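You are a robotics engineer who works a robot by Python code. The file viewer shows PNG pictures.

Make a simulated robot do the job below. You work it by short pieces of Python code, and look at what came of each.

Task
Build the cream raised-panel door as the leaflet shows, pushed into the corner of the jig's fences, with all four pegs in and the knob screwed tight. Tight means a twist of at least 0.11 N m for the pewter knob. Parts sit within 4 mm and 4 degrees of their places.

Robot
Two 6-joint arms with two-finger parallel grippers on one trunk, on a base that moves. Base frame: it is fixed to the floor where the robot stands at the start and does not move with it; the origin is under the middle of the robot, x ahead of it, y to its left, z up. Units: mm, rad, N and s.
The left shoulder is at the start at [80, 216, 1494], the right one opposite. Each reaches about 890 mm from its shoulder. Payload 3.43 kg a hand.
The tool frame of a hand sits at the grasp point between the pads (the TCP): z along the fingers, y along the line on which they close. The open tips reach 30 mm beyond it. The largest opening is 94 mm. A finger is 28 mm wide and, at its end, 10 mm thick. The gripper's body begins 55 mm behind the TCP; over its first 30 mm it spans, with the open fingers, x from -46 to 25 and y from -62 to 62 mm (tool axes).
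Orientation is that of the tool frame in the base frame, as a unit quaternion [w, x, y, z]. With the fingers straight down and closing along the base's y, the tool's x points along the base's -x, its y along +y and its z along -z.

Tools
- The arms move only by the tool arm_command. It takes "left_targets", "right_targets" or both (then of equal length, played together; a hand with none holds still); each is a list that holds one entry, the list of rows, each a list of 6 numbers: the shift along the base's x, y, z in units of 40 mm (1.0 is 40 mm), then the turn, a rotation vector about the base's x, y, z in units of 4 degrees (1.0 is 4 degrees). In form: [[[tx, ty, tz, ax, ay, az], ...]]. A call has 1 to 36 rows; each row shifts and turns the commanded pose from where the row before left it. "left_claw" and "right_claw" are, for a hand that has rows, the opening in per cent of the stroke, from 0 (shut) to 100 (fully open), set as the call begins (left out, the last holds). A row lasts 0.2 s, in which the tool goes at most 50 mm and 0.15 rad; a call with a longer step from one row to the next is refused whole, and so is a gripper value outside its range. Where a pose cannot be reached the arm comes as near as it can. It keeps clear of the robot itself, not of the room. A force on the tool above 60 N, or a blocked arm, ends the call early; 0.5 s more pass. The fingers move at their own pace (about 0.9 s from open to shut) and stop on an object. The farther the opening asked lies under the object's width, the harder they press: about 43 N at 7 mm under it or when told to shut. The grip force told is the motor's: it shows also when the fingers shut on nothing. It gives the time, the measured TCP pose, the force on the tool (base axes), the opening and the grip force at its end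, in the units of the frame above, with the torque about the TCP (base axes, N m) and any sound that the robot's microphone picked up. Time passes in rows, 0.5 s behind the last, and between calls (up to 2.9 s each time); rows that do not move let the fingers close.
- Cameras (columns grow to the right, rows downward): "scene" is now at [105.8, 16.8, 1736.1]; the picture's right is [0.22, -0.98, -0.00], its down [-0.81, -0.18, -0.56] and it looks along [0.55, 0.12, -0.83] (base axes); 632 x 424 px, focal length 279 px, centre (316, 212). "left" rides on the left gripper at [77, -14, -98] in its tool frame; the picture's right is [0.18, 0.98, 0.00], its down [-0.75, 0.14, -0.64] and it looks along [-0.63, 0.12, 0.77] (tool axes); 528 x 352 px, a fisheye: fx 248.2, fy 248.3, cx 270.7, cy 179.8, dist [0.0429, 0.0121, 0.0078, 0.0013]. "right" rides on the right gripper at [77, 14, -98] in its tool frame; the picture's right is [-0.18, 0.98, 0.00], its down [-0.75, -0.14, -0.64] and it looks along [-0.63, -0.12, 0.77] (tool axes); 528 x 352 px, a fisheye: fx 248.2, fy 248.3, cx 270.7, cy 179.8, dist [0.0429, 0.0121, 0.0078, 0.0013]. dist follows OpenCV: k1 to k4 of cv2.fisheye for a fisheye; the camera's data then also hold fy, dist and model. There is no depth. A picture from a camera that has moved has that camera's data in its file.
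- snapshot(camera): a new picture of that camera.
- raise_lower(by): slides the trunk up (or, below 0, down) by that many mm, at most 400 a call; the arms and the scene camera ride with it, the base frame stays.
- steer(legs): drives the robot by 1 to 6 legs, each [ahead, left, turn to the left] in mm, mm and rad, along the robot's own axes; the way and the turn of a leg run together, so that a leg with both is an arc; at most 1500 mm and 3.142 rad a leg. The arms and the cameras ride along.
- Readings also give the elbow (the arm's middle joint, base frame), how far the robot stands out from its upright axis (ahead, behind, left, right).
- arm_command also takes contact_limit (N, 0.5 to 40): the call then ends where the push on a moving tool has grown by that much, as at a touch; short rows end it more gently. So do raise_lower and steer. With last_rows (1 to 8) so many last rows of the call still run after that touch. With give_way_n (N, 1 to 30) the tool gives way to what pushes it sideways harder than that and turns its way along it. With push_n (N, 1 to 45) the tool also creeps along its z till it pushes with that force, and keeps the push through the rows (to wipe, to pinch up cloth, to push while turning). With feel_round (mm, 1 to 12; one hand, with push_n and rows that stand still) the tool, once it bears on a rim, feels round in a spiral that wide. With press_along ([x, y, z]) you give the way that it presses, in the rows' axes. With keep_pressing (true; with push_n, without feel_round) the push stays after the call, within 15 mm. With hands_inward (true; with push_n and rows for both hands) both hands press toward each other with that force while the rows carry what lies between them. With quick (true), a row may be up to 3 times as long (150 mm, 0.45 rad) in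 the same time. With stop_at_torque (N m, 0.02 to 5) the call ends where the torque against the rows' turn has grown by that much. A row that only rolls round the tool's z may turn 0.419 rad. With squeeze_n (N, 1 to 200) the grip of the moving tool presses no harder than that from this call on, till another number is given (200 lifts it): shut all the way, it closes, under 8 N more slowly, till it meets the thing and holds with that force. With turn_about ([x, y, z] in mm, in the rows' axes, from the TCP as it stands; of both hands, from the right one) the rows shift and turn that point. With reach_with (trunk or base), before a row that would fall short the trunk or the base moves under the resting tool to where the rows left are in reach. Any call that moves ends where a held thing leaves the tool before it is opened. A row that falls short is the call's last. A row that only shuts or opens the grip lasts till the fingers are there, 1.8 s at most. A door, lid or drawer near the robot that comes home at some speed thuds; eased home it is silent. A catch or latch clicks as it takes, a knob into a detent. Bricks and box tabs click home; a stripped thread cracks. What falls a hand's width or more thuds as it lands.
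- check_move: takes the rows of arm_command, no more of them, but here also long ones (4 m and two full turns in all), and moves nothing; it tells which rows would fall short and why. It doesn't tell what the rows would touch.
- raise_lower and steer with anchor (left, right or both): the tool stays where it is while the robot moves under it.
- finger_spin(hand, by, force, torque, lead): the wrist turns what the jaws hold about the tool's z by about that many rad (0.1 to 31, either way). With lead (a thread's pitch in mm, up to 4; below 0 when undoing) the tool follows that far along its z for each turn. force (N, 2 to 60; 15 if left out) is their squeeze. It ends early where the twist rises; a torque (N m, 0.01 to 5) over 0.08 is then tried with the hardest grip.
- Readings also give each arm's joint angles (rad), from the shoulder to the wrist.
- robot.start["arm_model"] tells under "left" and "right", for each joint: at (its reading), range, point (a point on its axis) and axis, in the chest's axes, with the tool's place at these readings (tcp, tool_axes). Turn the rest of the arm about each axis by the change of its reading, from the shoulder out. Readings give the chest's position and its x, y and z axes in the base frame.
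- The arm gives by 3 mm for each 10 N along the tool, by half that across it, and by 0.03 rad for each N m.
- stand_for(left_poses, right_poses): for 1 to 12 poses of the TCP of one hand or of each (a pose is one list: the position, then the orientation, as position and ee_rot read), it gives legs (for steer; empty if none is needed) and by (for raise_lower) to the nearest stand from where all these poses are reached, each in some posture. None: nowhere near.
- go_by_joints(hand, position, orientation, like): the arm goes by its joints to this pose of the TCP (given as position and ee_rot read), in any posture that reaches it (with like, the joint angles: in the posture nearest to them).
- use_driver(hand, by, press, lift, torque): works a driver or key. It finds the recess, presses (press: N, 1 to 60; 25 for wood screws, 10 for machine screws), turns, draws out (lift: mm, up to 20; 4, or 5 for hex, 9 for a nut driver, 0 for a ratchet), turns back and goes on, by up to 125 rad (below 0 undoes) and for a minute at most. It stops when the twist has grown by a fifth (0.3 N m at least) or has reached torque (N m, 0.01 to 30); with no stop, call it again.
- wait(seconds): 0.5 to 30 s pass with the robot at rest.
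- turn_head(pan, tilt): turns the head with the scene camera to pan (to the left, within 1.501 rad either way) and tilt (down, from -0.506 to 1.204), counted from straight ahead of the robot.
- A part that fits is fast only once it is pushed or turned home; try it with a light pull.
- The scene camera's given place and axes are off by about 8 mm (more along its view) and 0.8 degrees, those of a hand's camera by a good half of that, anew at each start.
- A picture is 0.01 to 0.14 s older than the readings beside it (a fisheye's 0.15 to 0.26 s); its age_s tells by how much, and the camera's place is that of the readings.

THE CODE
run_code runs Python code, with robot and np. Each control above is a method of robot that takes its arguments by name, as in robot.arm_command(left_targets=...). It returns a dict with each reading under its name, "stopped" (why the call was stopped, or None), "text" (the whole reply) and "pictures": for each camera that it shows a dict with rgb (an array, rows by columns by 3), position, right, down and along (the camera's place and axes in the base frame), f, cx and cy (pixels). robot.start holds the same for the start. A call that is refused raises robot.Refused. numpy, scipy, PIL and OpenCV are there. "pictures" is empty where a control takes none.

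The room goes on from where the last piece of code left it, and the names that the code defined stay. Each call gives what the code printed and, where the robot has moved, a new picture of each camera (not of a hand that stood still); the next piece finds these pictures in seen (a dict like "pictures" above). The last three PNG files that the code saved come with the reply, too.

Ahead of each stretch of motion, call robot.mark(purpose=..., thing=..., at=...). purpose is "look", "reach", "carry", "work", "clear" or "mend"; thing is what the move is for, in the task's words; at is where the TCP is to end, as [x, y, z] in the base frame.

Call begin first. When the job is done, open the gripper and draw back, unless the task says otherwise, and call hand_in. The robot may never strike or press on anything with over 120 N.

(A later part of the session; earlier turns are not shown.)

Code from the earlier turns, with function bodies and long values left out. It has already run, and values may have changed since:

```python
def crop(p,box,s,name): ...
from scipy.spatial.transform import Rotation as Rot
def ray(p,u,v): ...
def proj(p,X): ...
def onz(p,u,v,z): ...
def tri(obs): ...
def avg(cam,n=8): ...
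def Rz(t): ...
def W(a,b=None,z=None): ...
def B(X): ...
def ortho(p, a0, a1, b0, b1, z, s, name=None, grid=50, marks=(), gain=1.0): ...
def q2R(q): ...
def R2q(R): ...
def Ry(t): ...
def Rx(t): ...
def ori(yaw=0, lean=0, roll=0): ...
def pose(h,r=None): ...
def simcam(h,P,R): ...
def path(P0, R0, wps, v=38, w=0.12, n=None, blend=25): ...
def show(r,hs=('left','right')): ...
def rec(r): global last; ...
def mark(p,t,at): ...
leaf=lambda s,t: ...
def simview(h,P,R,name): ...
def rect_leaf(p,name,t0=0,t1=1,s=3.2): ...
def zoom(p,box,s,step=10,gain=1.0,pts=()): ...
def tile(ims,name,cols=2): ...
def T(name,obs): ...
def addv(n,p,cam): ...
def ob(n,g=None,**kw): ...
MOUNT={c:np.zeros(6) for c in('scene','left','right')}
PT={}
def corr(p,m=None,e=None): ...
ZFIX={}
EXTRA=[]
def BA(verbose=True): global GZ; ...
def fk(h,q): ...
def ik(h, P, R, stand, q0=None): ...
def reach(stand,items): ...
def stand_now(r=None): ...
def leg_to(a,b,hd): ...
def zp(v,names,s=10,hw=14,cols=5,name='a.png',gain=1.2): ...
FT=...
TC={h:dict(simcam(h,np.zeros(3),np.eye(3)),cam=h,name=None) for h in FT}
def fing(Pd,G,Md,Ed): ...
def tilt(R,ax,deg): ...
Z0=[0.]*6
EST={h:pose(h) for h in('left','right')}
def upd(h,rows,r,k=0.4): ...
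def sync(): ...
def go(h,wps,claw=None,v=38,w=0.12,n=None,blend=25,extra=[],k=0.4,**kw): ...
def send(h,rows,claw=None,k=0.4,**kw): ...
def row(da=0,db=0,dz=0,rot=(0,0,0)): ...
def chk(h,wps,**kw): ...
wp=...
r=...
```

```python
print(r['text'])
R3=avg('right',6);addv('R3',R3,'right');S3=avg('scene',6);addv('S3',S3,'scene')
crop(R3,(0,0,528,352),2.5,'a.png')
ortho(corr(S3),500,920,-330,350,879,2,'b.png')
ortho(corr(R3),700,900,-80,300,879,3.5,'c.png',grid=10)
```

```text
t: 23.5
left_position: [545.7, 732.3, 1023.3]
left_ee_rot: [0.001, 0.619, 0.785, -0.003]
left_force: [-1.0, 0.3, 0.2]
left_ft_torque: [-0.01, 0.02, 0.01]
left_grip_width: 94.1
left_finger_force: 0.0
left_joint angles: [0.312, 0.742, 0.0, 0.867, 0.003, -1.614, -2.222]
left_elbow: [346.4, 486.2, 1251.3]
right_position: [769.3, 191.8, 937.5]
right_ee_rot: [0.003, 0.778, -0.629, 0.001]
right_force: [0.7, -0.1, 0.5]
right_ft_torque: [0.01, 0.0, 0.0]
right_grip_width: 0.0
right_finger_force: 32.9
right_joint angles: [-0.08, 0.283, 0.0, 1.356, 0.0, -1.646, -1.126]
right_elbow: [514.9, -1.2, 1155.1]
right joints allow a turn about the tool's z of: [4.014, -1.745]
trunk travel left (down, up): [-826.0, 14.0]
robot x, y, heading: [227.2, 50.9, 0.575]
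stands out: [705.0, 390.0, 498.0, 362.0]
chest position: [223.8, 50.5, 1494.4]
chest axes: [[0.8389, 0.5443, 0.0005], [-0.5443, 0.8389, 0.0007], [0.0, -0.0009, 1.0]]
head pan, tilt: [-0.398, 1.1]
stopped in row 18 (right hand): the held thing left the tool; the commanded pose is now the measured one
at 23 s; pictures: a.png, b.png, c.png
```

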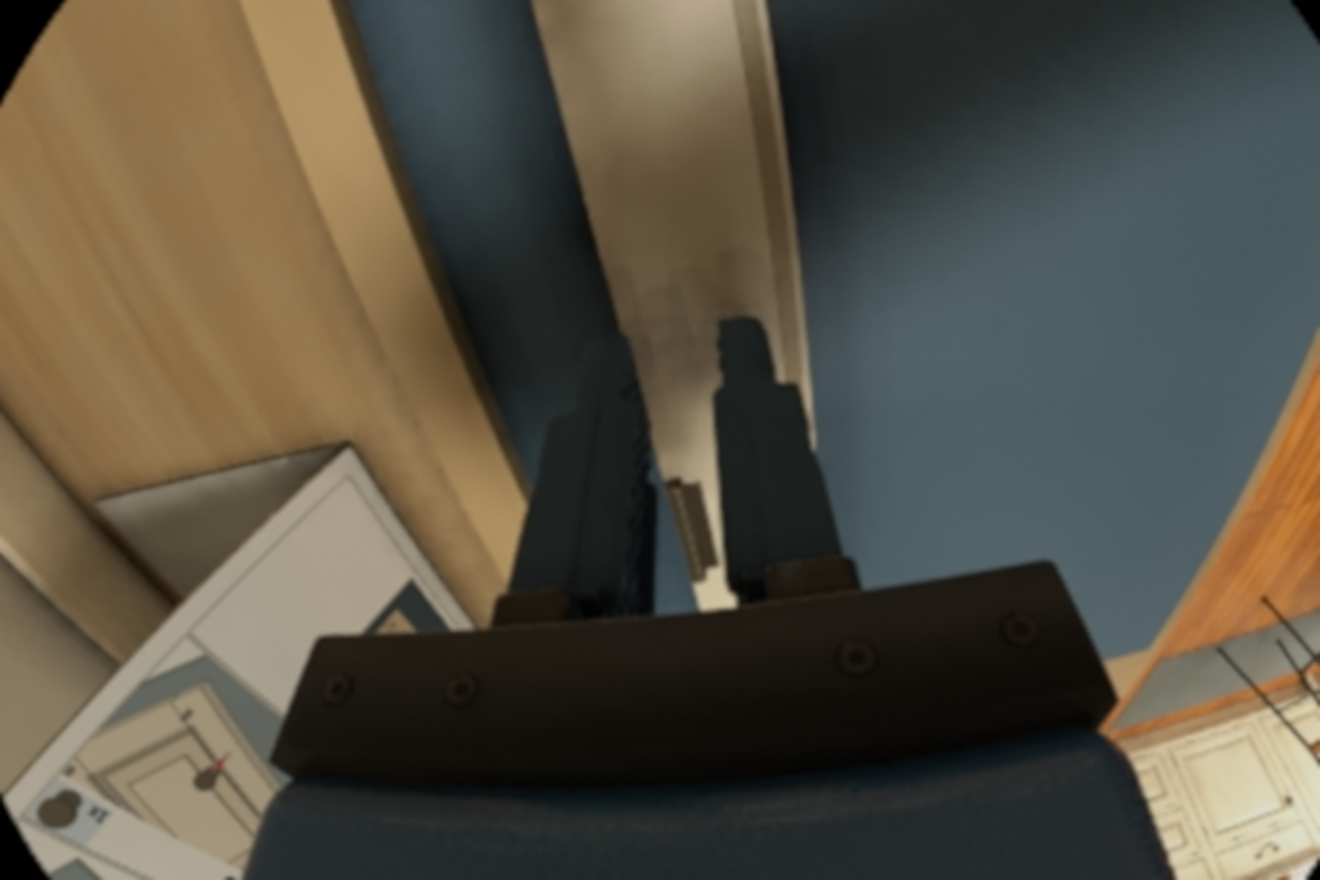

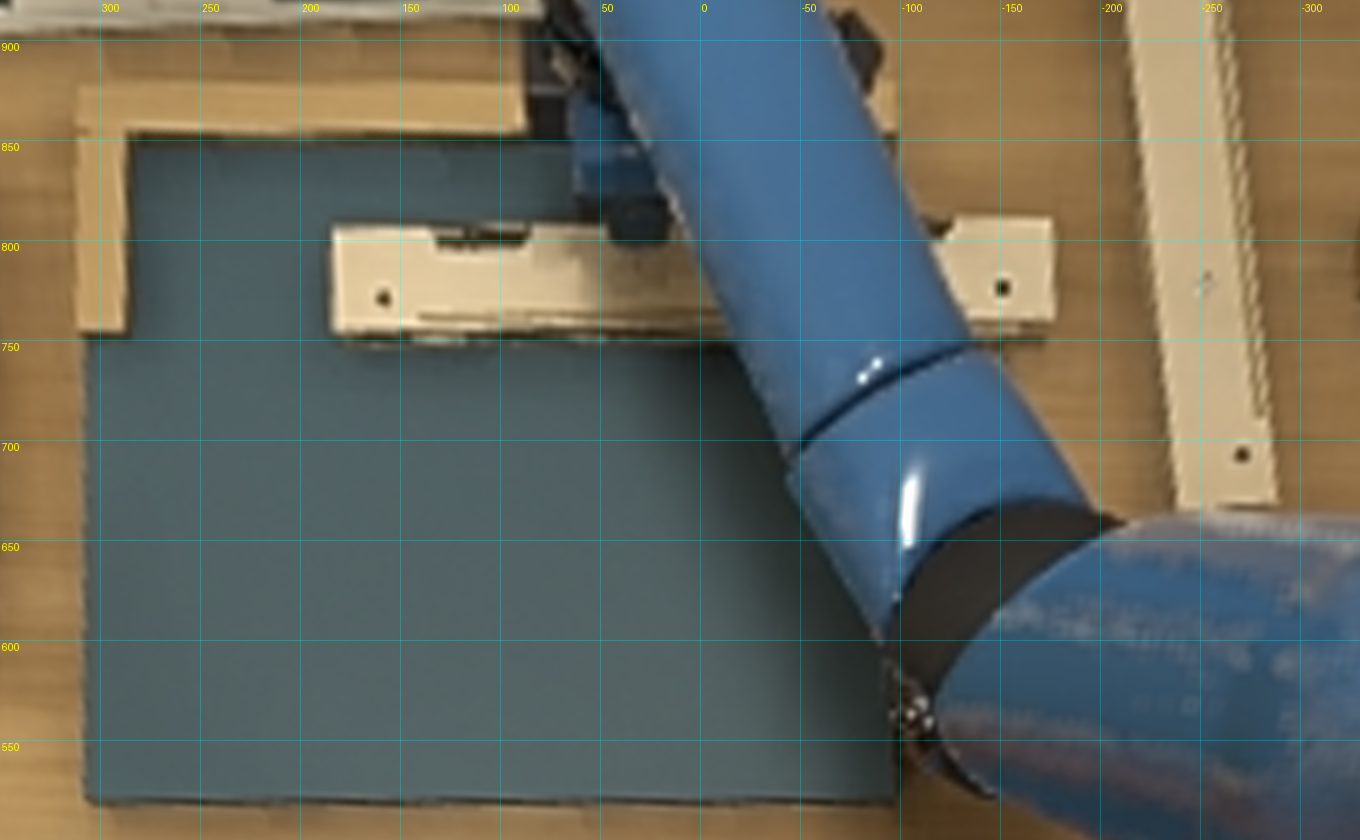

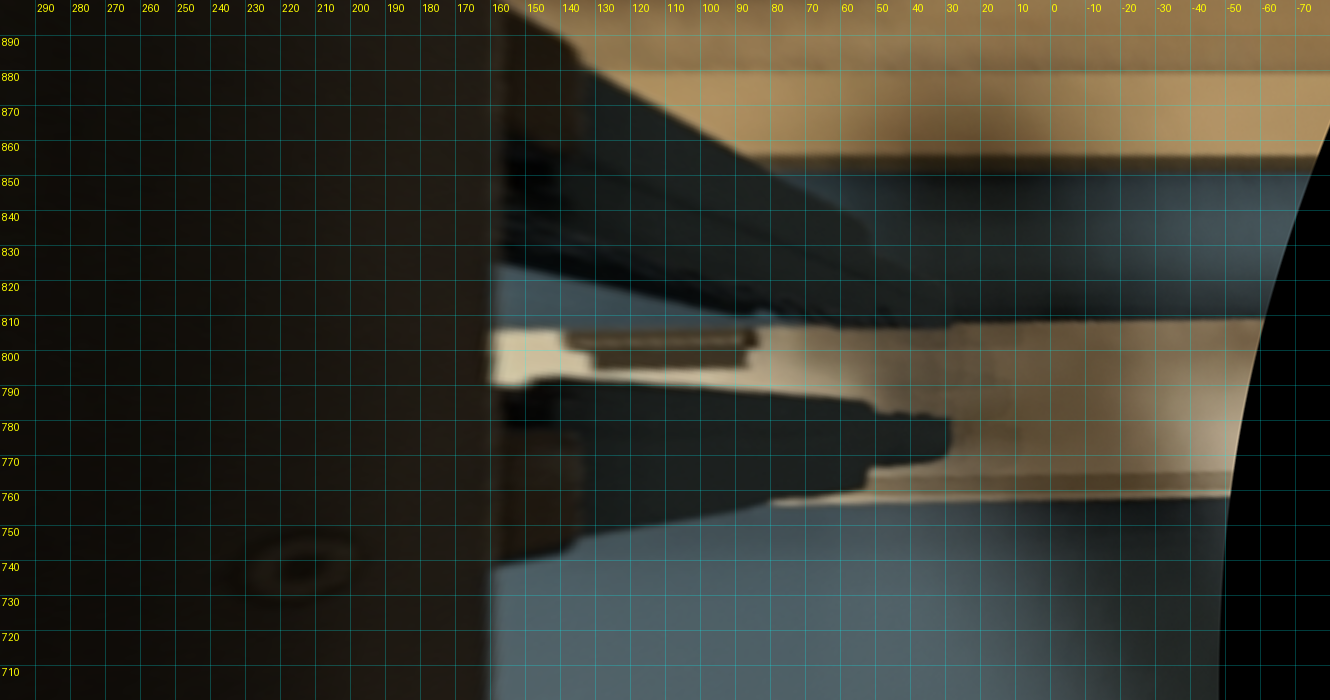

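```python
mark('mend','hinge stile',W(783,12,890.5))
r=go('right',[(W(783,12,920),ori(90.9))],claw=76,n=5)
if r['right_grip_width']>66:
    r=go('right',[(W(783,12,894),ori(90.9))],v=12)
    r=send('right',[row(dz=-1)]*9,contact_limit=3,k=1)
```

```text
t 24.9 stopped: None
right abz [781.4  11.4 918.2] yaw 91.0 z-axis [-0.005, 0.006, -1.0] F [-0.3 -0.4  0.9] T [-0.05, -0.01, -0.01] w 71.3 gf 0.1 q [-0.049, 0.236, 0.0, 1.367, 0.009, -1.606, -1.173] elb [ 492.3 -118.1 1149.2]
   meas-cmd [-1.6 -0.6 -1.8] est [782.4  11.8 919.3] meanF None
t 26.3 stopped: None
right abz [781.7  12.1 892.4] yaw 91.2 z-axis [0.001, -0.002, -1.0] F [ 0.6 -0.1 -0.5] T [-0.0, -0.01, -0.03] w 71.3 gf 0.0 q [-0.056, 0.246, 0.0, 1.272, -0.003, -1.52, -1.166] elb [ 493.2 -114.8 1153.4]
   meas-cmd [-1.3  0.1 -1.6] est [782.5  12.  893.4] meanF None
t 27.6 stopped: stopped in row 4 (right hand): the force on the tool changed by as much as was asked; the commanded pose now lies on the row's line, as far along as the tool got
right abz [781.8  13.3 892.5] yaw 91.2 z-axis [0.001, -0.002, -1.0] F [ 1.2 -0.1  0.2] T [0.02, 0.04, 0.01] w 71.2 gf 0.0 q [-0.056, 0.246, 0.0, 1.269, -0.003, -1.517, -1.166] elb [ 493.2 -114.8 1153.4]
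   meas-cmd [-0.6  1.2  8.1] est [781.8  13.3 892.5] meanF None
   >> stopped in row 4 (right hand): the force on the tool changed by as much as was asked; the commanded pose now lies on the row's line, as far along as the tool got
at 28 s; pictures: scene, right
```

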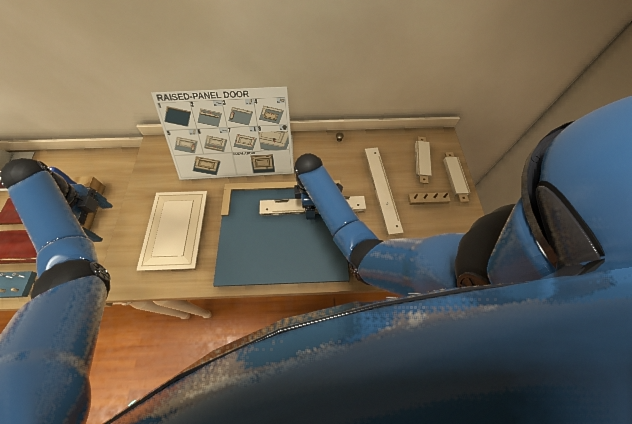

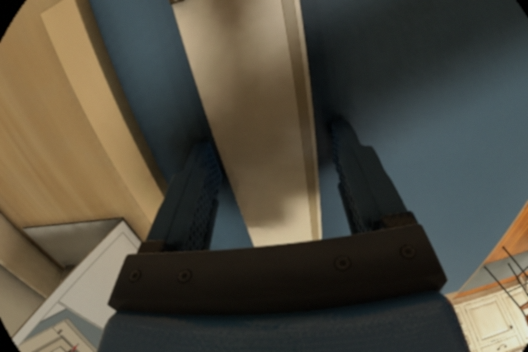

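```python
r=send('right',[row(dz=1.0),Z0,Z0,Z0],claw=0)
def fing(Pd,G,Md,Ed):
    cams={h:corr(TC[h],Md[h],np.zeros(6)) for h in FT}
    def f(n):
        FPn=np.array([[x+n[3]*.5,y,30+n[0]*2.5] for y in(-47.05-n[1]*.8,47.05+n[1]*.8) for x in(13.7+n[2],-13.7-n[2])])
        return np.r_[np.concatenate([(proj(cams[h],FPn)-FT[h]).ravel()/.8 for h in FT]),n]
    f0=f(np.zeros(4));J=np.stack([f(e)-f0 for e in np.eye(4)],1);n=-np.linalg.lstsq(J,f0,rcond=None)[0];return f0+J@n
EXTRA[:]=[fing]
BA([]);print(fing(None,None,MOUNT,None))
ZFIX['jig']=(862,.8)
BA(['jig','fen','pN','pF']);print(fing(None,None,MOUNT,None))
```

```text
t 28.7 stopped: None
right abz [782.6  12.8 892.8] yaw 91.2 z-axis [0.001, -0.002, -1.0] F [-0.5 -0.3  0.7] T [0.01, -0.01, -0.01] w 49.9 gf 43.1 q [-0.056, 0.248, 0.0, 1.271, -0.003, -1.52, -1.168] elb [ 493.2 -114.8 1153.4]
   meas-cmd [ 0.7 -0.5 -0.7] est [782.1  13.1 893.2] meanF [-0.3 -0.   0.5]
scene [-1.2 -1.9  6.7] [-0.27, 0.6, 0.27] sd [2.7 2.7 2.1] [0.16, 0.15, 0.1]
left [-8.  -0.6 -0.4] [-0.06, -0.4, -0.18] sd [0.4 1.2 1.5] [0.13, 0.1, 0.09]
right [-1.1 -3.7 -1.4] [0.0, 0.22, -0.37] sd [0.4 1.3 1.6] [0.16, 0.12, 0.1]
{'blk': (865.6, 2.1), 'fence': (872.3, 1.9), 'field': (884.6, 2.6), 'jig': (861.2, 2.1), 'pegtop': (888.4, 2.0), 'stile': (869.0, 2.0), 'table': (849.2, 2.3), 'tenon': (861.1, 2.2), 'tongue': (876.5, 2.0)}
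big: []
[ 0.1  0.4 -0.3 -1.2 -0.6 -0.2 -0.2  1.1 -0.4 -0.2  0.3  0.1 -0.1  0.1 -0.1  0.1 -0.7  0.7  0.1  0.2]
scene [-1.3 -2.2  6.3] [-0.27, 0.6, 0.27] sd [2.7 2.6 1.8] [0.16, 0.15, 0.1]
left [-8.  -0.3 -0.8] [-0.06, -0.41, -0.18] sd [0.4 0.9 1. ] [0.13, 0.1, 0.09]
right [-1.2 -3.4 -1.8] [0.0, 0.22, -0.37] sd [0.4 1.  1.1] [0.16, 0.12, 0.1]
{'blk': (866.2, 1.5), 'fence': (872.8, 1.2), 'field': (885.1, 2.1), 'jig': (861.9, 0.7), 'pegtop': (889.0, 1.3), 'stile': (869.6, 1.2), 'table': (849.8, 1.7), 'tenon': (861.7, 1.6), 'tongue': (877.0, 1.3)}
jigNR [525.7 -99.  861.9] [0.9 1.  0.8] 3
jigNL [525.6 314.8 861.9] [1.  0.9 0.8] 3
fenRn [860.2 -98.6 872.8] [1.  1.  1.2] 4
fenRf [884.3 -99.4 872.8] [1.1 1.  1.2] 4
fenRb [860.3 -99.6 861.9] [1.4 1.9 0.8] 1
fenC [859.8 290.4 872.8] [0.9 0.8 1.3] 4
fenLi [759.3 290.4 872.8] [0.7 0.7 1.2] 4
fenLo [759.1 315.1 872.8] [0.8 0.8 1.3] 4
pFL [852.6 549.4 877.1] [1.  1.1 1.3] 5
pFR [853.4 373.1 877. ] [1.1 1.  1.3] 3
pNR [575.8 372.8 877. ] [0.9 0.8 1.3] 4
pNL [576.4 548.8 877. ] [1.  1.1 1.3] 3
fenCb [859.9 288.3 861.9] [1.  0.9 0.8] 1
big: []
[ 0.1  0.3 -0.3 -1.2 -0.6 -0.2 -0.2  1.  -0.4 -0.3  0.3  0.1 -0.2  0.1 -0.1  0.1 -0.9  0.7  0.1  0.2]
at 29 s; pictures: scene, right
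```

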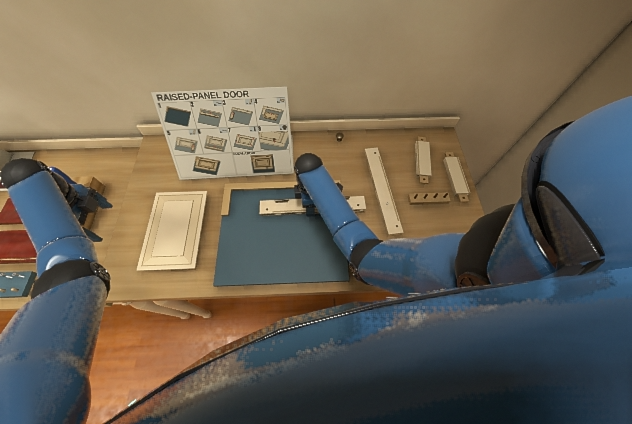

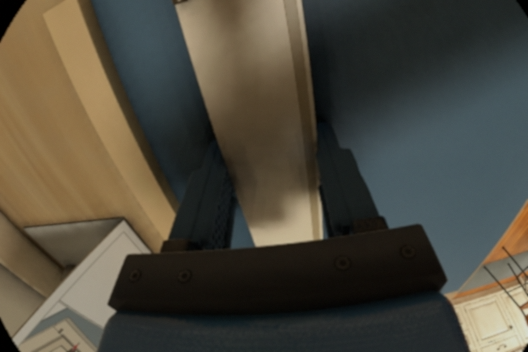

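```python
mark('carry','hinge stile',W(810,119,893))
r=go('right',[(W(785,22,896),ori(91)),(W(808,100,896),ori(90)),(W(810,112,894.5),ori(90))],v=26,blend=10)
if not r['stopped']:
    r=send('right',[row(db=1.2)]*13,contact_limit=3,k=1)
```

```text
t 30.7 stopped: None
right abz [807.8 110.3 892.2] yaw 90.0 z-axis [0.001, -0.004, -1.0] F [-0.2 -0.4  0.1] T [-0.06, -0.03, 0.01] w 49.9 gf 42.9 q [-0.209, 0.494, 0.0, 0.895, -0.003, -1.391, -0.993] elb [ 551.   -56.6 1189.7]
   meas-cmd [-2.2 -1.7 -2.3] est [809.1 111.3 893.6] meanF None
t 33.2 stopped: stopped in row 10 (right hand): the force on the tool changed by as much as was asked; the commanded pose now lies on the row's line, as far along as the tool got
right abz [809.3 120.1 894. ] yaw 90.1 z-axis [-0.0, -0.003, -1.0] F [ 0.8 -0.7 -1.3] T [-0.01, 0.03, 0.03] w 49.9 gf 42.9 q [-0.222, 0.517, 0.0, 0.857, 0.0, -1.375, -0.983] elb [ 558.6  -50.3 1198.8]
   meas-cmd [ 0.1 -6.8  0.4] est [809.3 120.1 894. ] meanF None
   >> stopped in row 10 (right hand): the force on the tool changed by as much as was asked; the commanded pose now lies on the row's line, as far along as the tool got
at 33 s; pictures: scene, right
```

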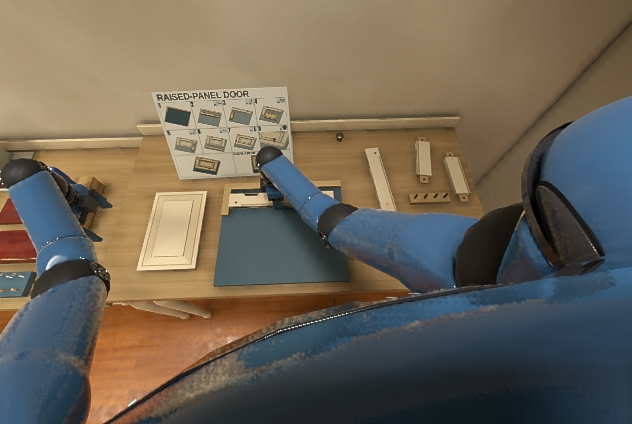

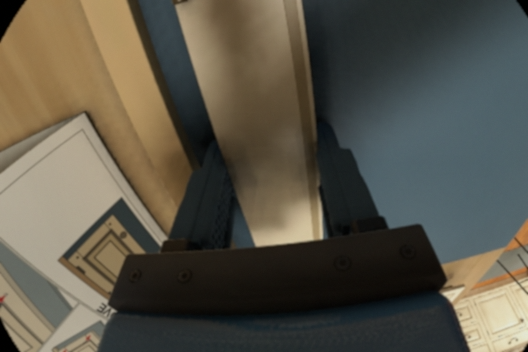

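```python
def tcp_for(R,pt,X): return W(*X)-R@np.array(pt,float)
mark('work','hinge stile',W(835,118,902))
r=send('right',[row(dz=-.6),Z0],claw=71)
Rt=tilt(ori(90),(0,1,0),-12);print(B(Rt[:,2]))
hw=33.3
r=go('right',[(tcp_for(Rt,(0,hw,30),(778,118,866.5)),Rt),(tcp_for(Rt,(0,hw,30),(802,119,866.5)),Rt)],v=10,w=0.09,blend=3)
if not r['stopped']:
    r=send('right',[row(da=1.3,db=.12)]*12,contact_limit=8,k=1)
    P,R=pose('right');print('tip',B(P+R@[0,r['right_grip_width']/2,30]))
```

```text
t 34.2 stopped: None
right abz [810.2 118.9 894.5] yaw 90.1 z-axis [-0.0, -0.003, -1.0] F [ 0.1  0.7 -0.3] T [-0.02, 0.01, 0.0] w 66.5 gf 0.1 q [-0.222, 0.518, 0.0, 0.857, 0.0, -1.377, -0.983] elb [ 558.6  -50.3 1198.8]
   meas-cmd [ 1.  -1.2  1.1] est [809.6 119.6 893.8] meanF None
[ 0.2 -0.  -1. ]
t 36.2 stopped: None
right abz [828.4 120.4 904.4] yaw 89.6 z-axis [0.205, -0.001, -0.979] F [-1.2 -0.6  0.4] T [0.05, 0.04, 0.03] w 66.5 gf 0.4 q [-0.248, 0.435, 0.0, 1.011, -0.124, -1.278, -0.922] elb [ 534.6  -60.2 1178.9]
   meas-cmd [0.1 1.4 1.6] est [828.4 119.5 903.4] meanF None
t 39.0 stopped: stopped in row 12 (right hand): the force on the tool changed by as much as was asked; the commanded pose now lies on the row's line, as far along as the tool got
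right abz [837.6 120.4 901.9] yaw 89.9 z-axis [0.196, -0.002, -0.981] F [-4.   0.3 -0.8] T [0.03, 0.13, 0.06] w 67.1 gf 1.6 q [-0.239, 0.469, 0.0, 0.951, -0.119, -1.26, -0.934] elb [ 540.8  -55.3 1190.6]
   meas-cmd [-6.3 -0.6 -1.5] est [837.6 120.4 901.9] meanF None
   >> stopped in row 12 (right hand): the force on the tool changed by as much as was asked; the commanded pose now lies on the row's line, as far along as the tool got
tip [810.6 120.4 865.9]
at 39 s; pictures: scene, right
```

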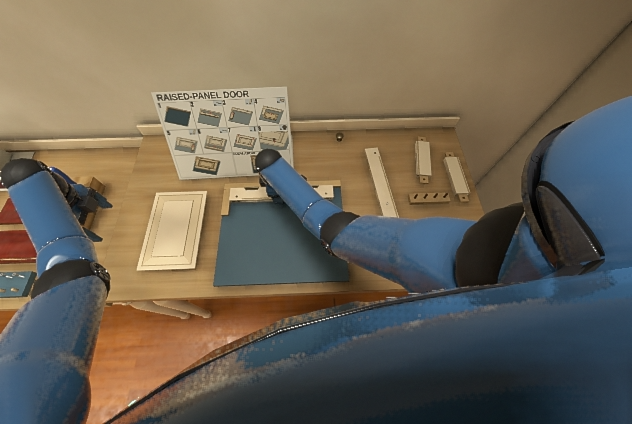

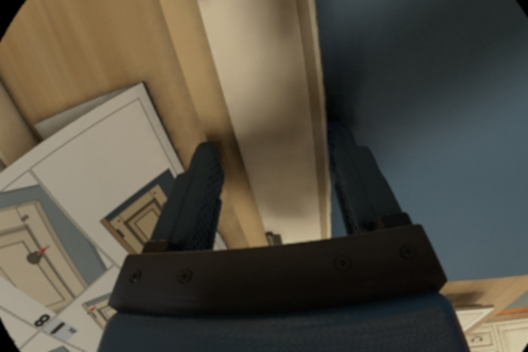

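```python
for n in('r1N','r1F','r2N','r2F','r2cFL','r2cFR'):print(n,PT[n])
c2=(PT['r2N']+PT['r2F'])/2;d=PT['r2F']-PT['r2N'];y2=np.degrees(np.arctan2(d[1],d[0]));print(c2,y2)
LEAN=12
P,R=EST['right'];p=B(P)
wp=[(W(p[0]-5,p[1],p[2]+12),R),(W(p[0]-20,p[1]-30,970),ori(80)),(W(835,-380,1050),ori(15,LEAN)),(W(c2[0]-15,c2[1],1060),ori(y2,LEAN))]
r=chk('right',wp,v=42,blend=25)
reach((233,2,21,1400),[('pick','right',(c2[0]-7,c2[1],883),ori(0,LEAN)),('up','right',(c2[0]-7,c2[1],950),ori(0,LEAN)),('mid','right',(720,-100,950),ori(0,LEAN)),('pl','right',(660,262,896),ori(0,LEAN))])
if 'every row' in r['text']:
    mark('reach','left rail',W(c2[0]-6,c2[1],883))
    r=go('right',wp,claw=76,v=42,blend=25)
    r=rec(robot.raise_lower(by=-100));sync();show(r)
```

```text
r1N [ 884.4 -409.5  861.7]
r1F [1072.7 -442.   861.6]
r2N [ 801.6 -533.4  861.7]
r2F [ 991.7 -533.6  861.7]
r2cFL [ 977.2 -508.6  869.6]
r2cFR [ 977.2 -551.9  869.6]
[ 896.6 -533.5  861.7] -0.07059918614901767
20 rows: every row is in reach
stand (233, 2, 21, 1400)
  pick           err   0.0 [1.03, 0.77, 0.66, 0.13, -1.26, -0.7] elb [ 604. -343. 1166.]
  up             err   0.0 [1.03, 0.73, 0.95, 0.13, -1.51, -0.66] elb [ 596. -336. 1154.]
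  mid            err   0.0 [0.13, -0.09, 2.15, -0.05, -1.85, 0.22] elb [ 387. -170. 1036.]
  pl             err   0.0 [-0.71, 0.39, 1.35, -0.18, -1.64, 1.06] elb [ 466.  -19. 1079.]
t 44.1 stopped: None
right abz [ 882.9 -532.2 1058.7] yaw -0.2 z-axis [0.215, -0.009, -0.977] F [-0.2  0.   0.7] T [0.01, 0.01, -0.01] w 71.0 gf 0.1 q [1.04, 0.705, 0.0, 1.035, 0.129, -1.562, -0.658] elb [ 589.2 -329.1 1241.9]
   meas-cmd [ 1.3  1.3 -1.3] est [ 882.2 -533.  1059.5] meanF None
t 45.9 stopped: None
left abz [685.4 605.8 923. ] yaw -88.4 z-axis [-0.002, -0.004, -1.0] F [-0.2  0.1 -0.3] T [-0.03, -0.04, 0.0] w 94.1 gf 0.0 q [0.312, 0.74, 0.0, 0.871, 0.003, -1.616, -2.222] elb [ 435.5  405.6 1151.9]
right abz [ 882.3 -531.6  959.4] yaw -0.2 z-axis [0.217, -0.009, -0.976] F [ 1.  -0.2  0.9] T [0.02, -0.02, 0.01] w 71.0 gf 0.0 q [1.04, 0.707, 0.0, 1.035, 0.129, -1.562, -0.658] elb [ 586.6 -331.3 1144.4]
at 46 s; pictures: scene, right, left
```

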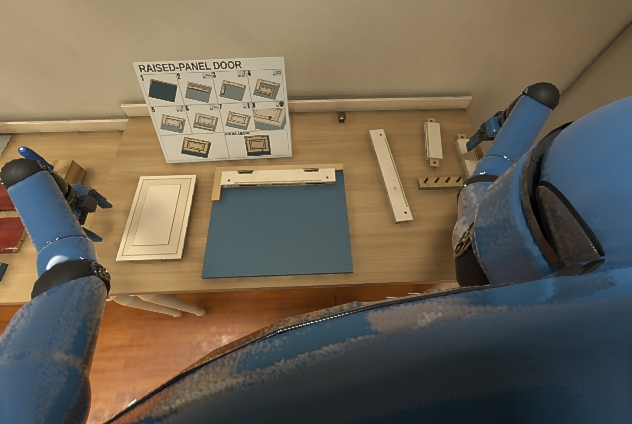

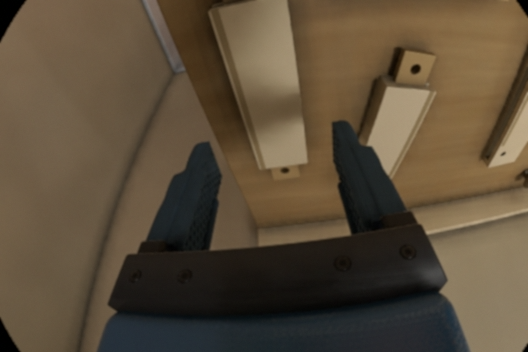

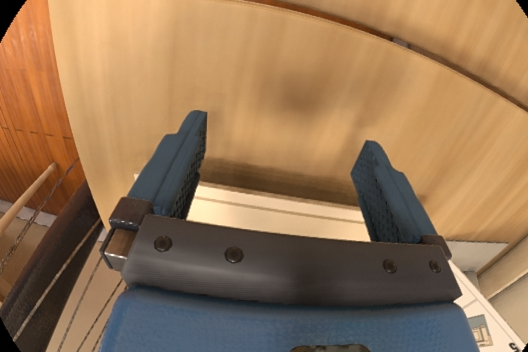

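```python
R4=avg('right',8);addv('R4',R4,'right');S4=avg('scene',10);addv('S4',S4,'scene');L5=avg('left',6);addv('L5',L5,'left')
zp('R4',['r2F','r1N','kF','kFL','kFR','r2cFL','r2cFR','r2tFR','r2tFL','r1cNR','r1cNL'],12,10,6,'a.png')
ortho(corr(R4),780,1020,-590,-380,870,4,'b.png',grid=10)
zp('S4',['jigNR','jigNL','fenRn','fenRf','fenC','fenLi','fenLo','pFL','pFR','pNR','pNL','kN','kF','peg1','peg2','peg3','r1N','r1F'],12,10,6,'c.png')
```

```text
at 46 s; pictures: a.png, b.png, c.png
```

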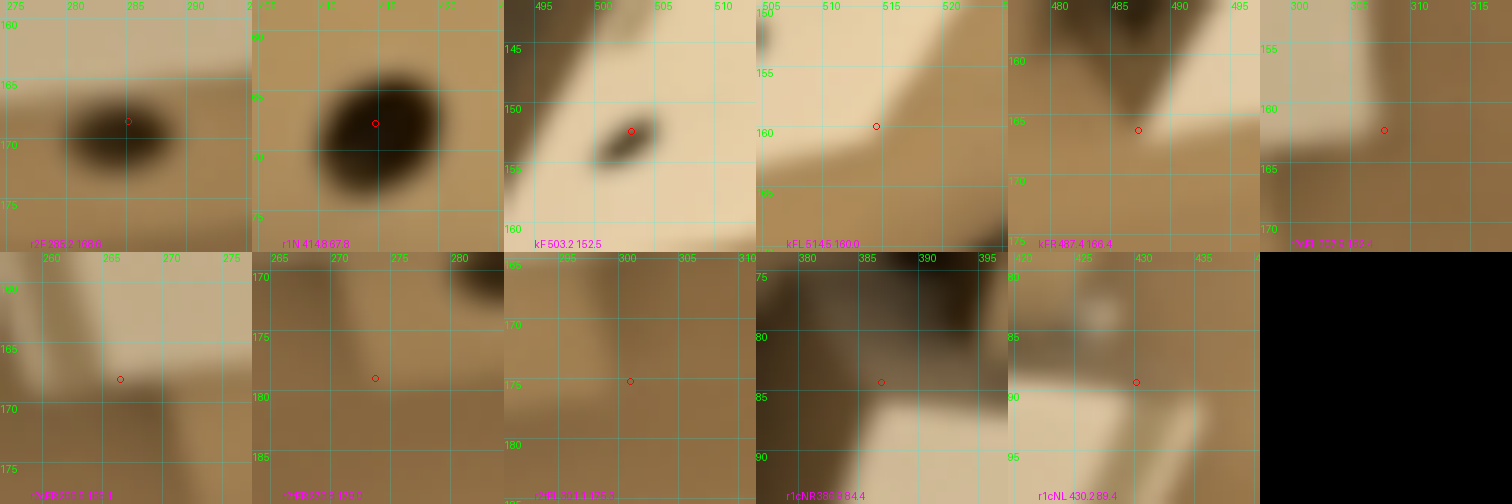

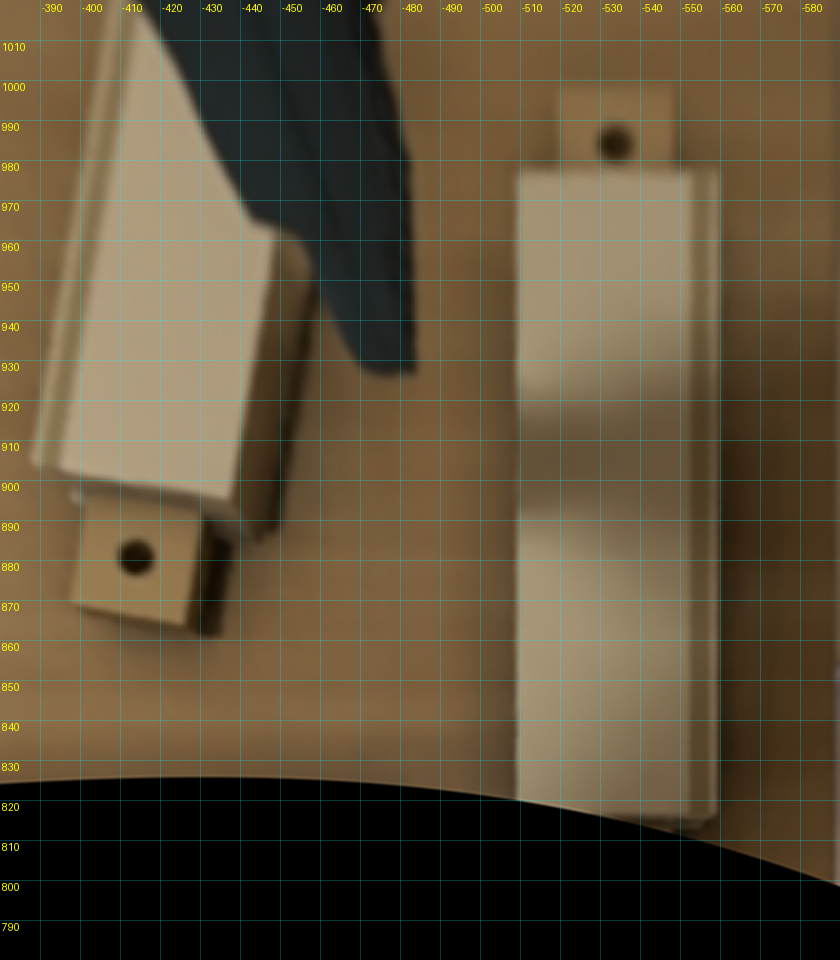

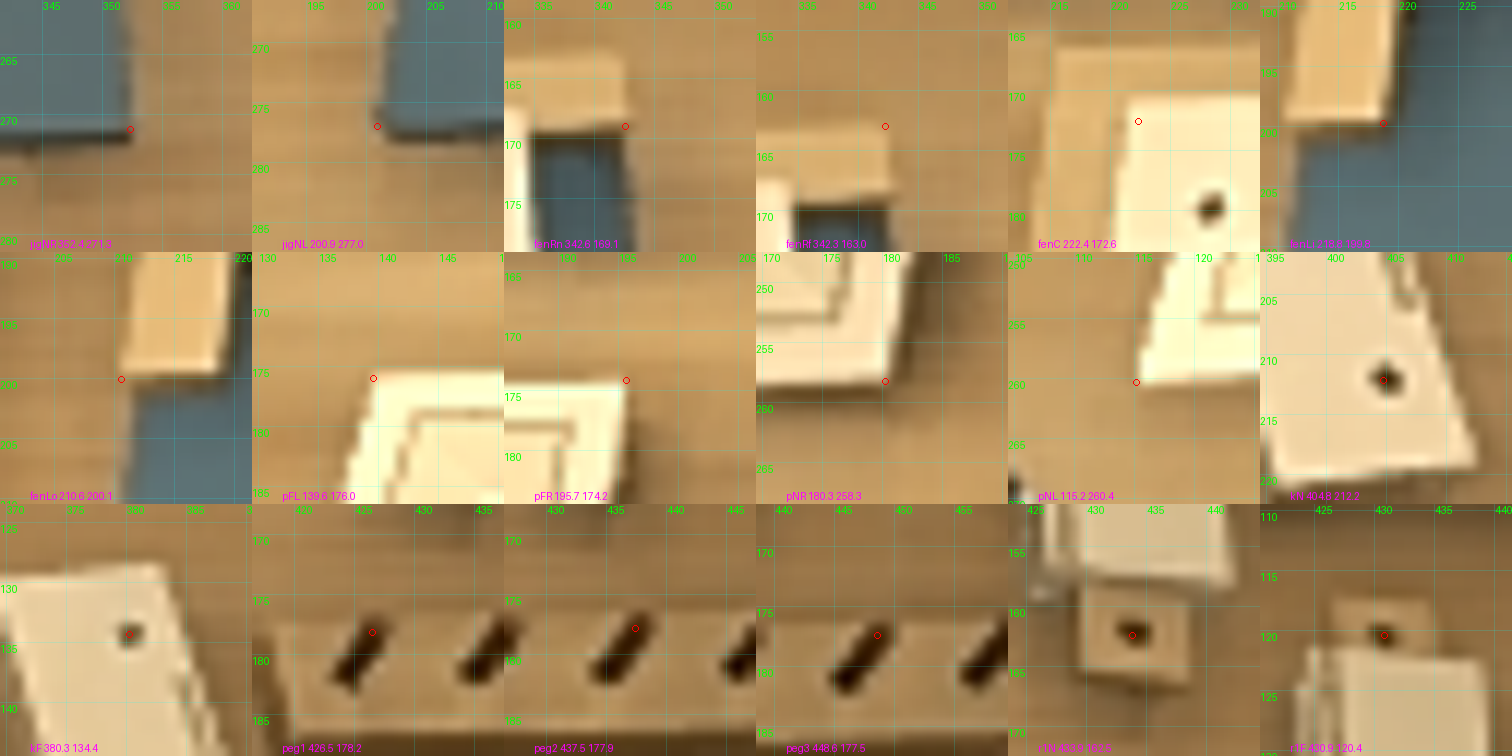

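```python
for n,uv in dict(r2F=(284.3,169.9),r1N=(415.0,68.7),kF=(502.6,153.3),kFL=(514,161.2),kFR=(487.3,167.6),r2cFL=(307,163.3),r2cFR=(265.6,168.5),r1cNR=(386.5,86),r1cNL=(429.5,90)).items():ob(n,R4=uv)
for n,uv in dict(jigNR=(352.5,271.4),jigNL=(201.2,277.3),fenRn=(342.8,168.8),fenLi=(218.7,199.6),fenLo=(210.6,199.6),pFL=(139.6,175.6),pFR=(195.8,174.2),pNR=(180.3,258.4),pNL=(115.3,260.6),kN=(404.9,212.2),kF=(380.3,134.4),r1N=(434,162.3),r1F=(430.7,120.4)).items():ob(n,S4=uv)
BA(['r1','r2'])
r=go('right',[(W(892.8,-534.2,883.7),ori(0,LEAN))],v=22)
if not r['stopped']: r=send('right',[Z0],claw=0)
RG=avg('right',6)
ortho(corr(S4),740,900,-130,330,882,3,'a.png',grid=10)
```

```text
scene [-2.3 -1.8  5.9] [-0.24, 0.67, 0.26] sd [2.4 2.3 1.6] [0.14, 0.14, 0.09]
left [-7.9 -0.3 -1.1] [-0.1, -0.43, -0.2] sd [0.4 0.9 1. ] [0.13, 0.1, 0.09]
right [-1.1 -3.3 -2.2] [-0.01, 0.21, -0.39] sd [0.4 0.9 1. ] [0.15, 0.11, 0.09]
{'blk': (866.6, 1.4), 'fence': (873.2, 1.2), 'field': (885.1, 2.0), 'jig': (861.9, 0.7), 'pegtop': (889.5, 1.3), 'stile': (870.0, 1.2), 'table': (850.2, 1.6), 'tenon': (862.5, 1.3), 'tongue': (877.0, 1.2)}
r1N [ 884.1 -409.6  862.5] [0.9 0.7 1.3] 6
r1F [1072.6 -442.1  862.4] [1.4 1.  1.3] 5
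r2N [ 801.4 -533.5  862.5] [1.5 1.6 1.3] 2
r2F [ 991.7 -534.1  862.5] [1.3 0.9 1.3] 4
r1cNR [ 894.1 -437.3  870. ] [0.9 0.7 1.2] 2
r1cFR [1053.  -464.8  870. ] [1.4 1.1 1.2] 1
r1cNL [ 901.5 -394.8  870. ] [0.9 0.7 1.2] 2
r1cFL [1060.  -421.7  870. ] [1.4 1.1 1.2] 1
r2cFL [ 977.2 -509.1  870. ] [1.1 0.9 1.2] 2
r2cFR [ 976.9 -552.4  870. ] [1.2 1.  1.2] 2
r1tFR [1084.8 -460.4  862.5] [1.6 1.1 1.3] 1
r1tFL [1089.  -429.1  862.5] [1.6 1.1 1.3] 1
r2tFR [1007.2 -549.3  862.5] [1.4 1.2 1.3] 1
r2tFL [1007.  -517.6  862.5] [1.3 1.1 1.3] 1
big: []
t 47.5 stopped: None
right abz [ 893.  -534.1  883.2] yaw -0.2 z-axis [0.208, -0.0, -0.978] F [ 0.   0.  -1.3] T [0.01, -0.01, 0.02] w 71.0 gf 0.1 q [1.033, 0.81, 0.0, 0.602, 0.136, -1.25, -0.695] elb [ 609.9 -343.9 1172.1]
   meas-cmd [ 0.2  0.1 -0.5] est [ 892.9 -534.2  883.5] meanF None
t 48.9 stopped: None
right abz [ 892.9 -533.7  883.1] yaw -0.2 z-axis [0.208, -0.0, -0.978] F [ 0.4 -0.2 -0.1] T [0.02, 0.03, -0.01] w 49.3 gf 42.7 q [1.031, 0.808, 0.0, 0.604, 0.134, -1.253, -0.693] elb [ 609.9 -343.9 1172.1]
   meas-cmd [ 0.   0.5 -0.4] est [ 892.9 -534.   883.3] meanF [-0.   0.1  0. ]
at 49 s; pictures: scene, right, a.png
```

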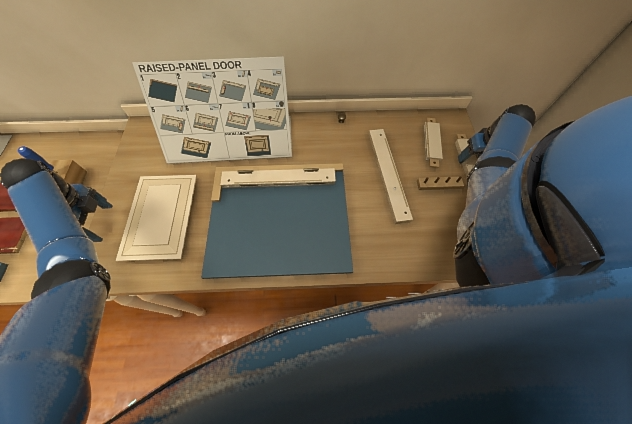

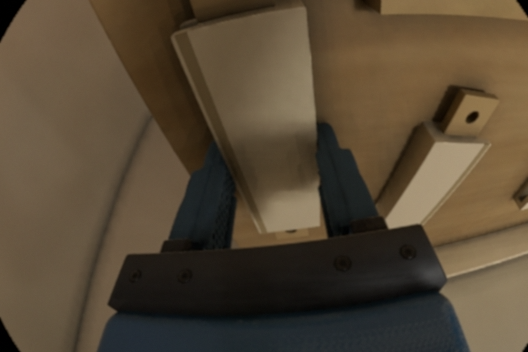

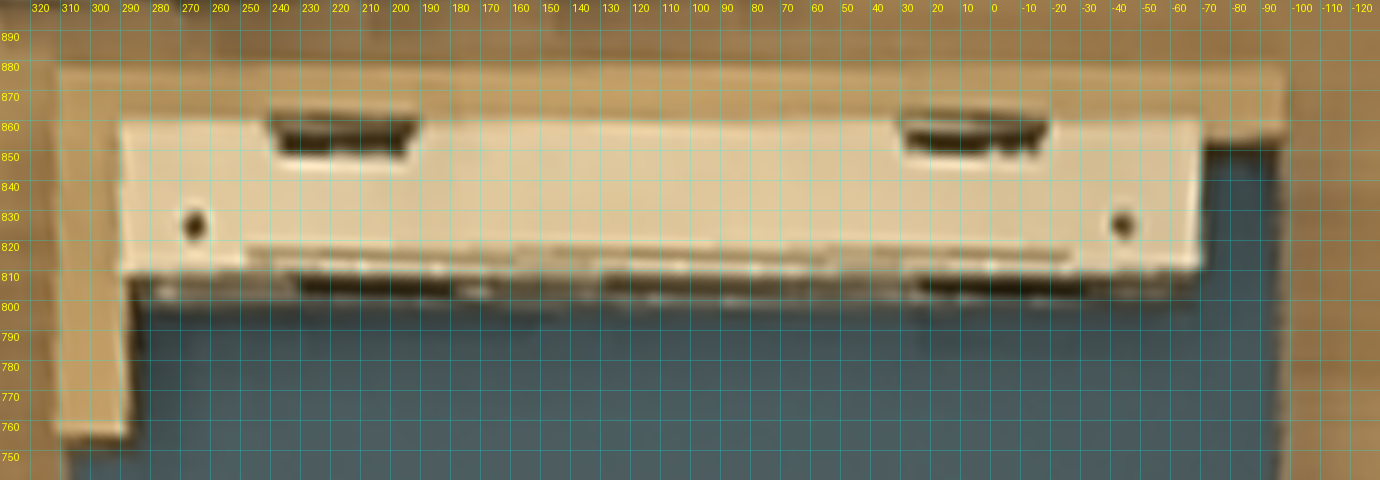

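```python
Rr=ori(0,LEAN)
wp=[(W(892,-534,938),Rr),(W(775,-170,940),Rr),(W(682,225,922),Rr),(W(684,258,910),Rr),(W(688,261,898),Rr)]
r=chk('right',wp,v=36,blend=16)
if 'every row' in r['text']:
    mark('carry','left rail',W(688,265,895.3))
    r=go('right',wp,v=36,blend=16,extra=[Z0])
R5=avg('right',6);addv('R5',R5,'right')
tile([zoom(RG,(200,180,380,270),4),zoom(R5,(200,180,380,270),4)],'a.png')
ortho(corr(R5),720,830,180,330,874,8,'b.png',grid=10,gain=1.3)
```

```text
27 rows: every row is in reach
t 54.8 stopped: None
right abz [688.8 258.2 900.6] yaw -0.2 z-axis [0.208, -0.0, -0.978] F [ 0.6 -0.5 -0.8] T [0.02, -0.01, 0.02] w 49.3 gf 42.8 q [-0.646, 0.422, 0.0, 1.333, -0.175, -1.642, 0.993] elb [ 475.2  -13.3 1076.1]
   meas-cmd [ 0.8 -2.8  2.6] est [688.3 259.9 899. ] meanF None
at 55 s; pictures: scene, right, a.png, b.png
```

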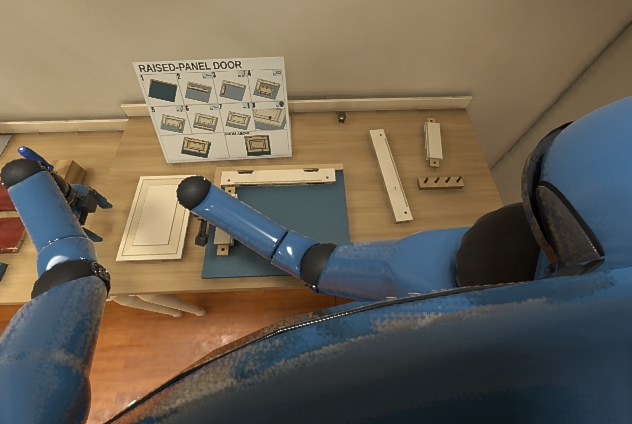

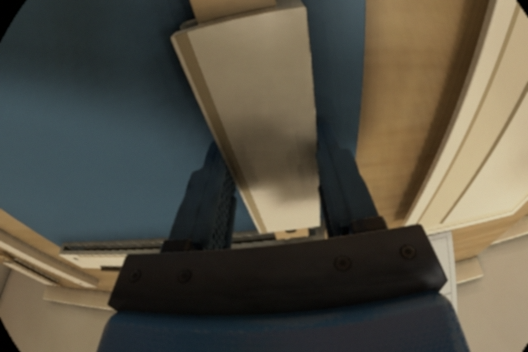

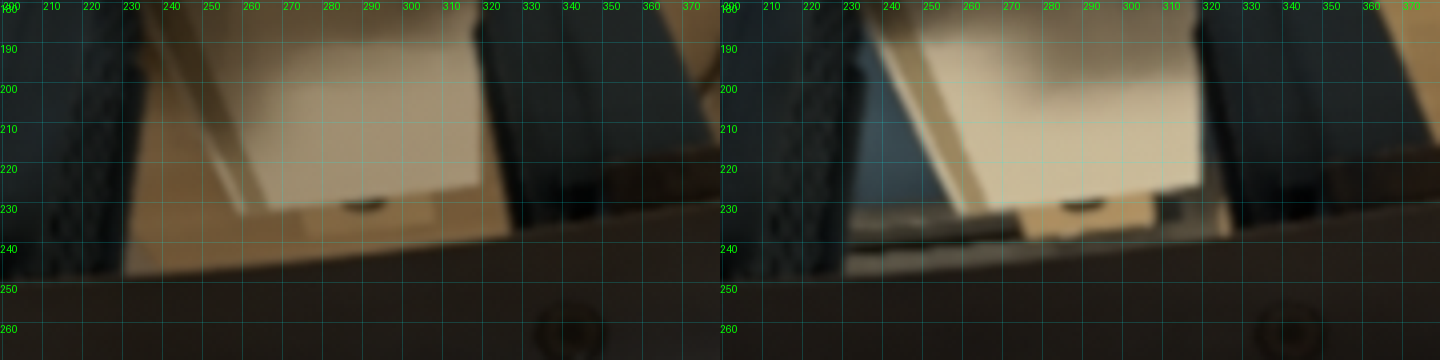

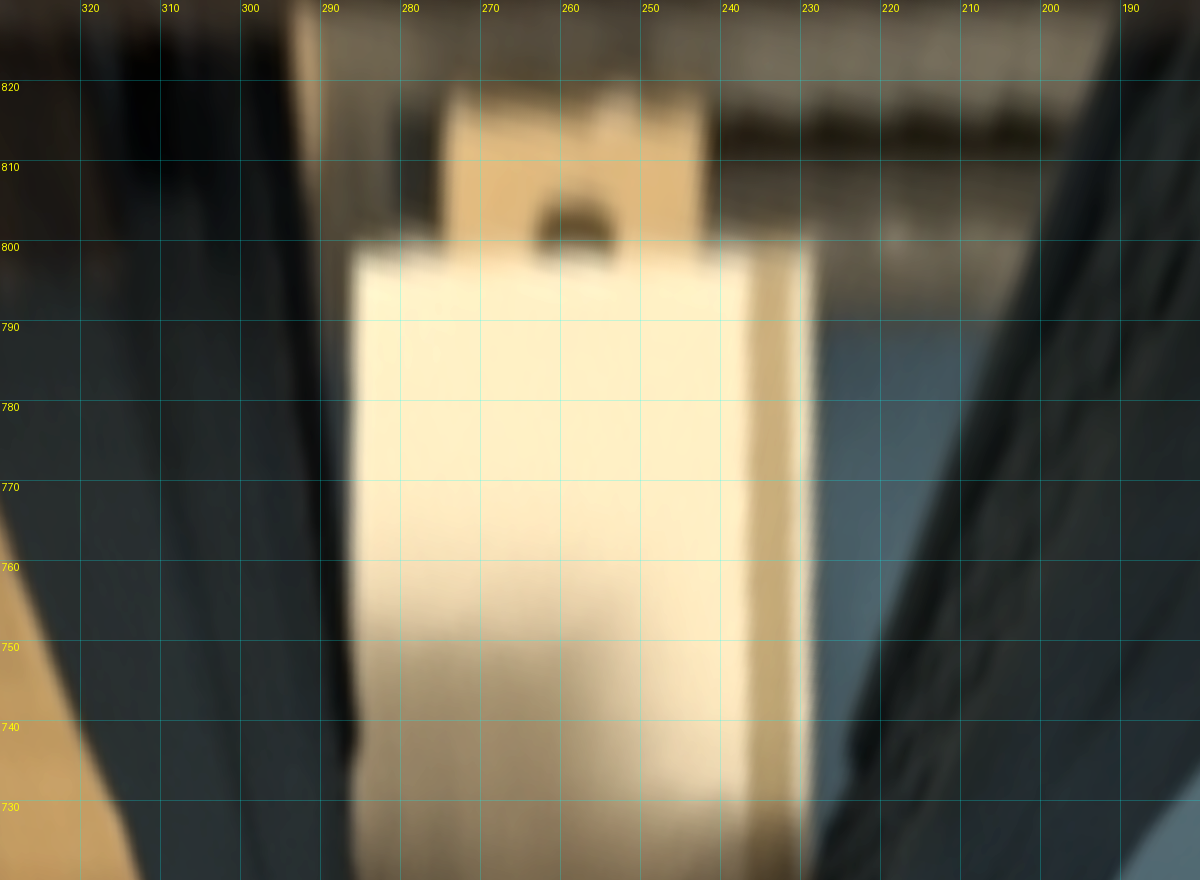

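```python
EST['right']=(W(688.6,258.5,900.2),ori(-0.2,LEAN))
r=send('right',[row(db=2,dz=-1.5,rot=(0,0,.2)),row(db=2,dz=-1.0)]+[row(db=.7)]*10,contact_limit=2.5,k=1)
r=send('right',[row(dz=-.7,db=-.05)]*10,contact_limit=3,k=1)
R6=avg('right',6)
tile([zoom(R5,(230,200,340,260),7),zoom(R6,(230,200,340,260),7)],'a.png')
```

```text
t 56.7 stopped: stopped in row 7 (right hand): the force on the tool changed by as much as was asked; the commanded pose now lies on the row's line, as far along as the tool got
right abz [688.2 265.1 894.8] yaw -0.3 z-axis [0.205, -0.008, -0.979] F [-1.2 -0.8 -1.2] T [-0.04, 0.02, -0.1] w 49.3 gf 42.2 q [-0.654, 0.44, 0.0, 1.292, -0.178, -1.625, 1.009] elb [ 481.1   -8.4 1082.2]
   meas-cmd [-0.4 -4.4 -2.9] est [688.2 265.1 894.8] meanF None
   >> stopped in row 7 (right hand): the force on the tool changed by as much as was asked; the commanded pose now lies on the row's line, as far along as the tool got
t 57.9 stopped: stopped in row 3 (right hand): the force on the tool changed by as much as was asked; the commanded pose now lies on the row's line, as far along as the tool got
right abz [688.1 265.1 894.6] yaw -0.3 z-axis [0.207, -0.008, -0.978] F [ 0.2 -1.  -1.9] T [-0.04, -0.0, -0.07] w 49.3 gf 43.0 q [-0.656, 0.44, 0.0, 1.29, -0.18, -1.625, 1.011] elb [ 479.2   -6.7 1081.8]
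   meas-cmd [-0.1  0.5  6.8] est [688.1 265.1 894.6] meanF None
   >> stopped in row 3 (right hand): the force on the tool changed by as much as was asked; the commanded pose now lies on the row's line, as far along as the tool got
at 58 s; pictures: scene, right, a.png
```

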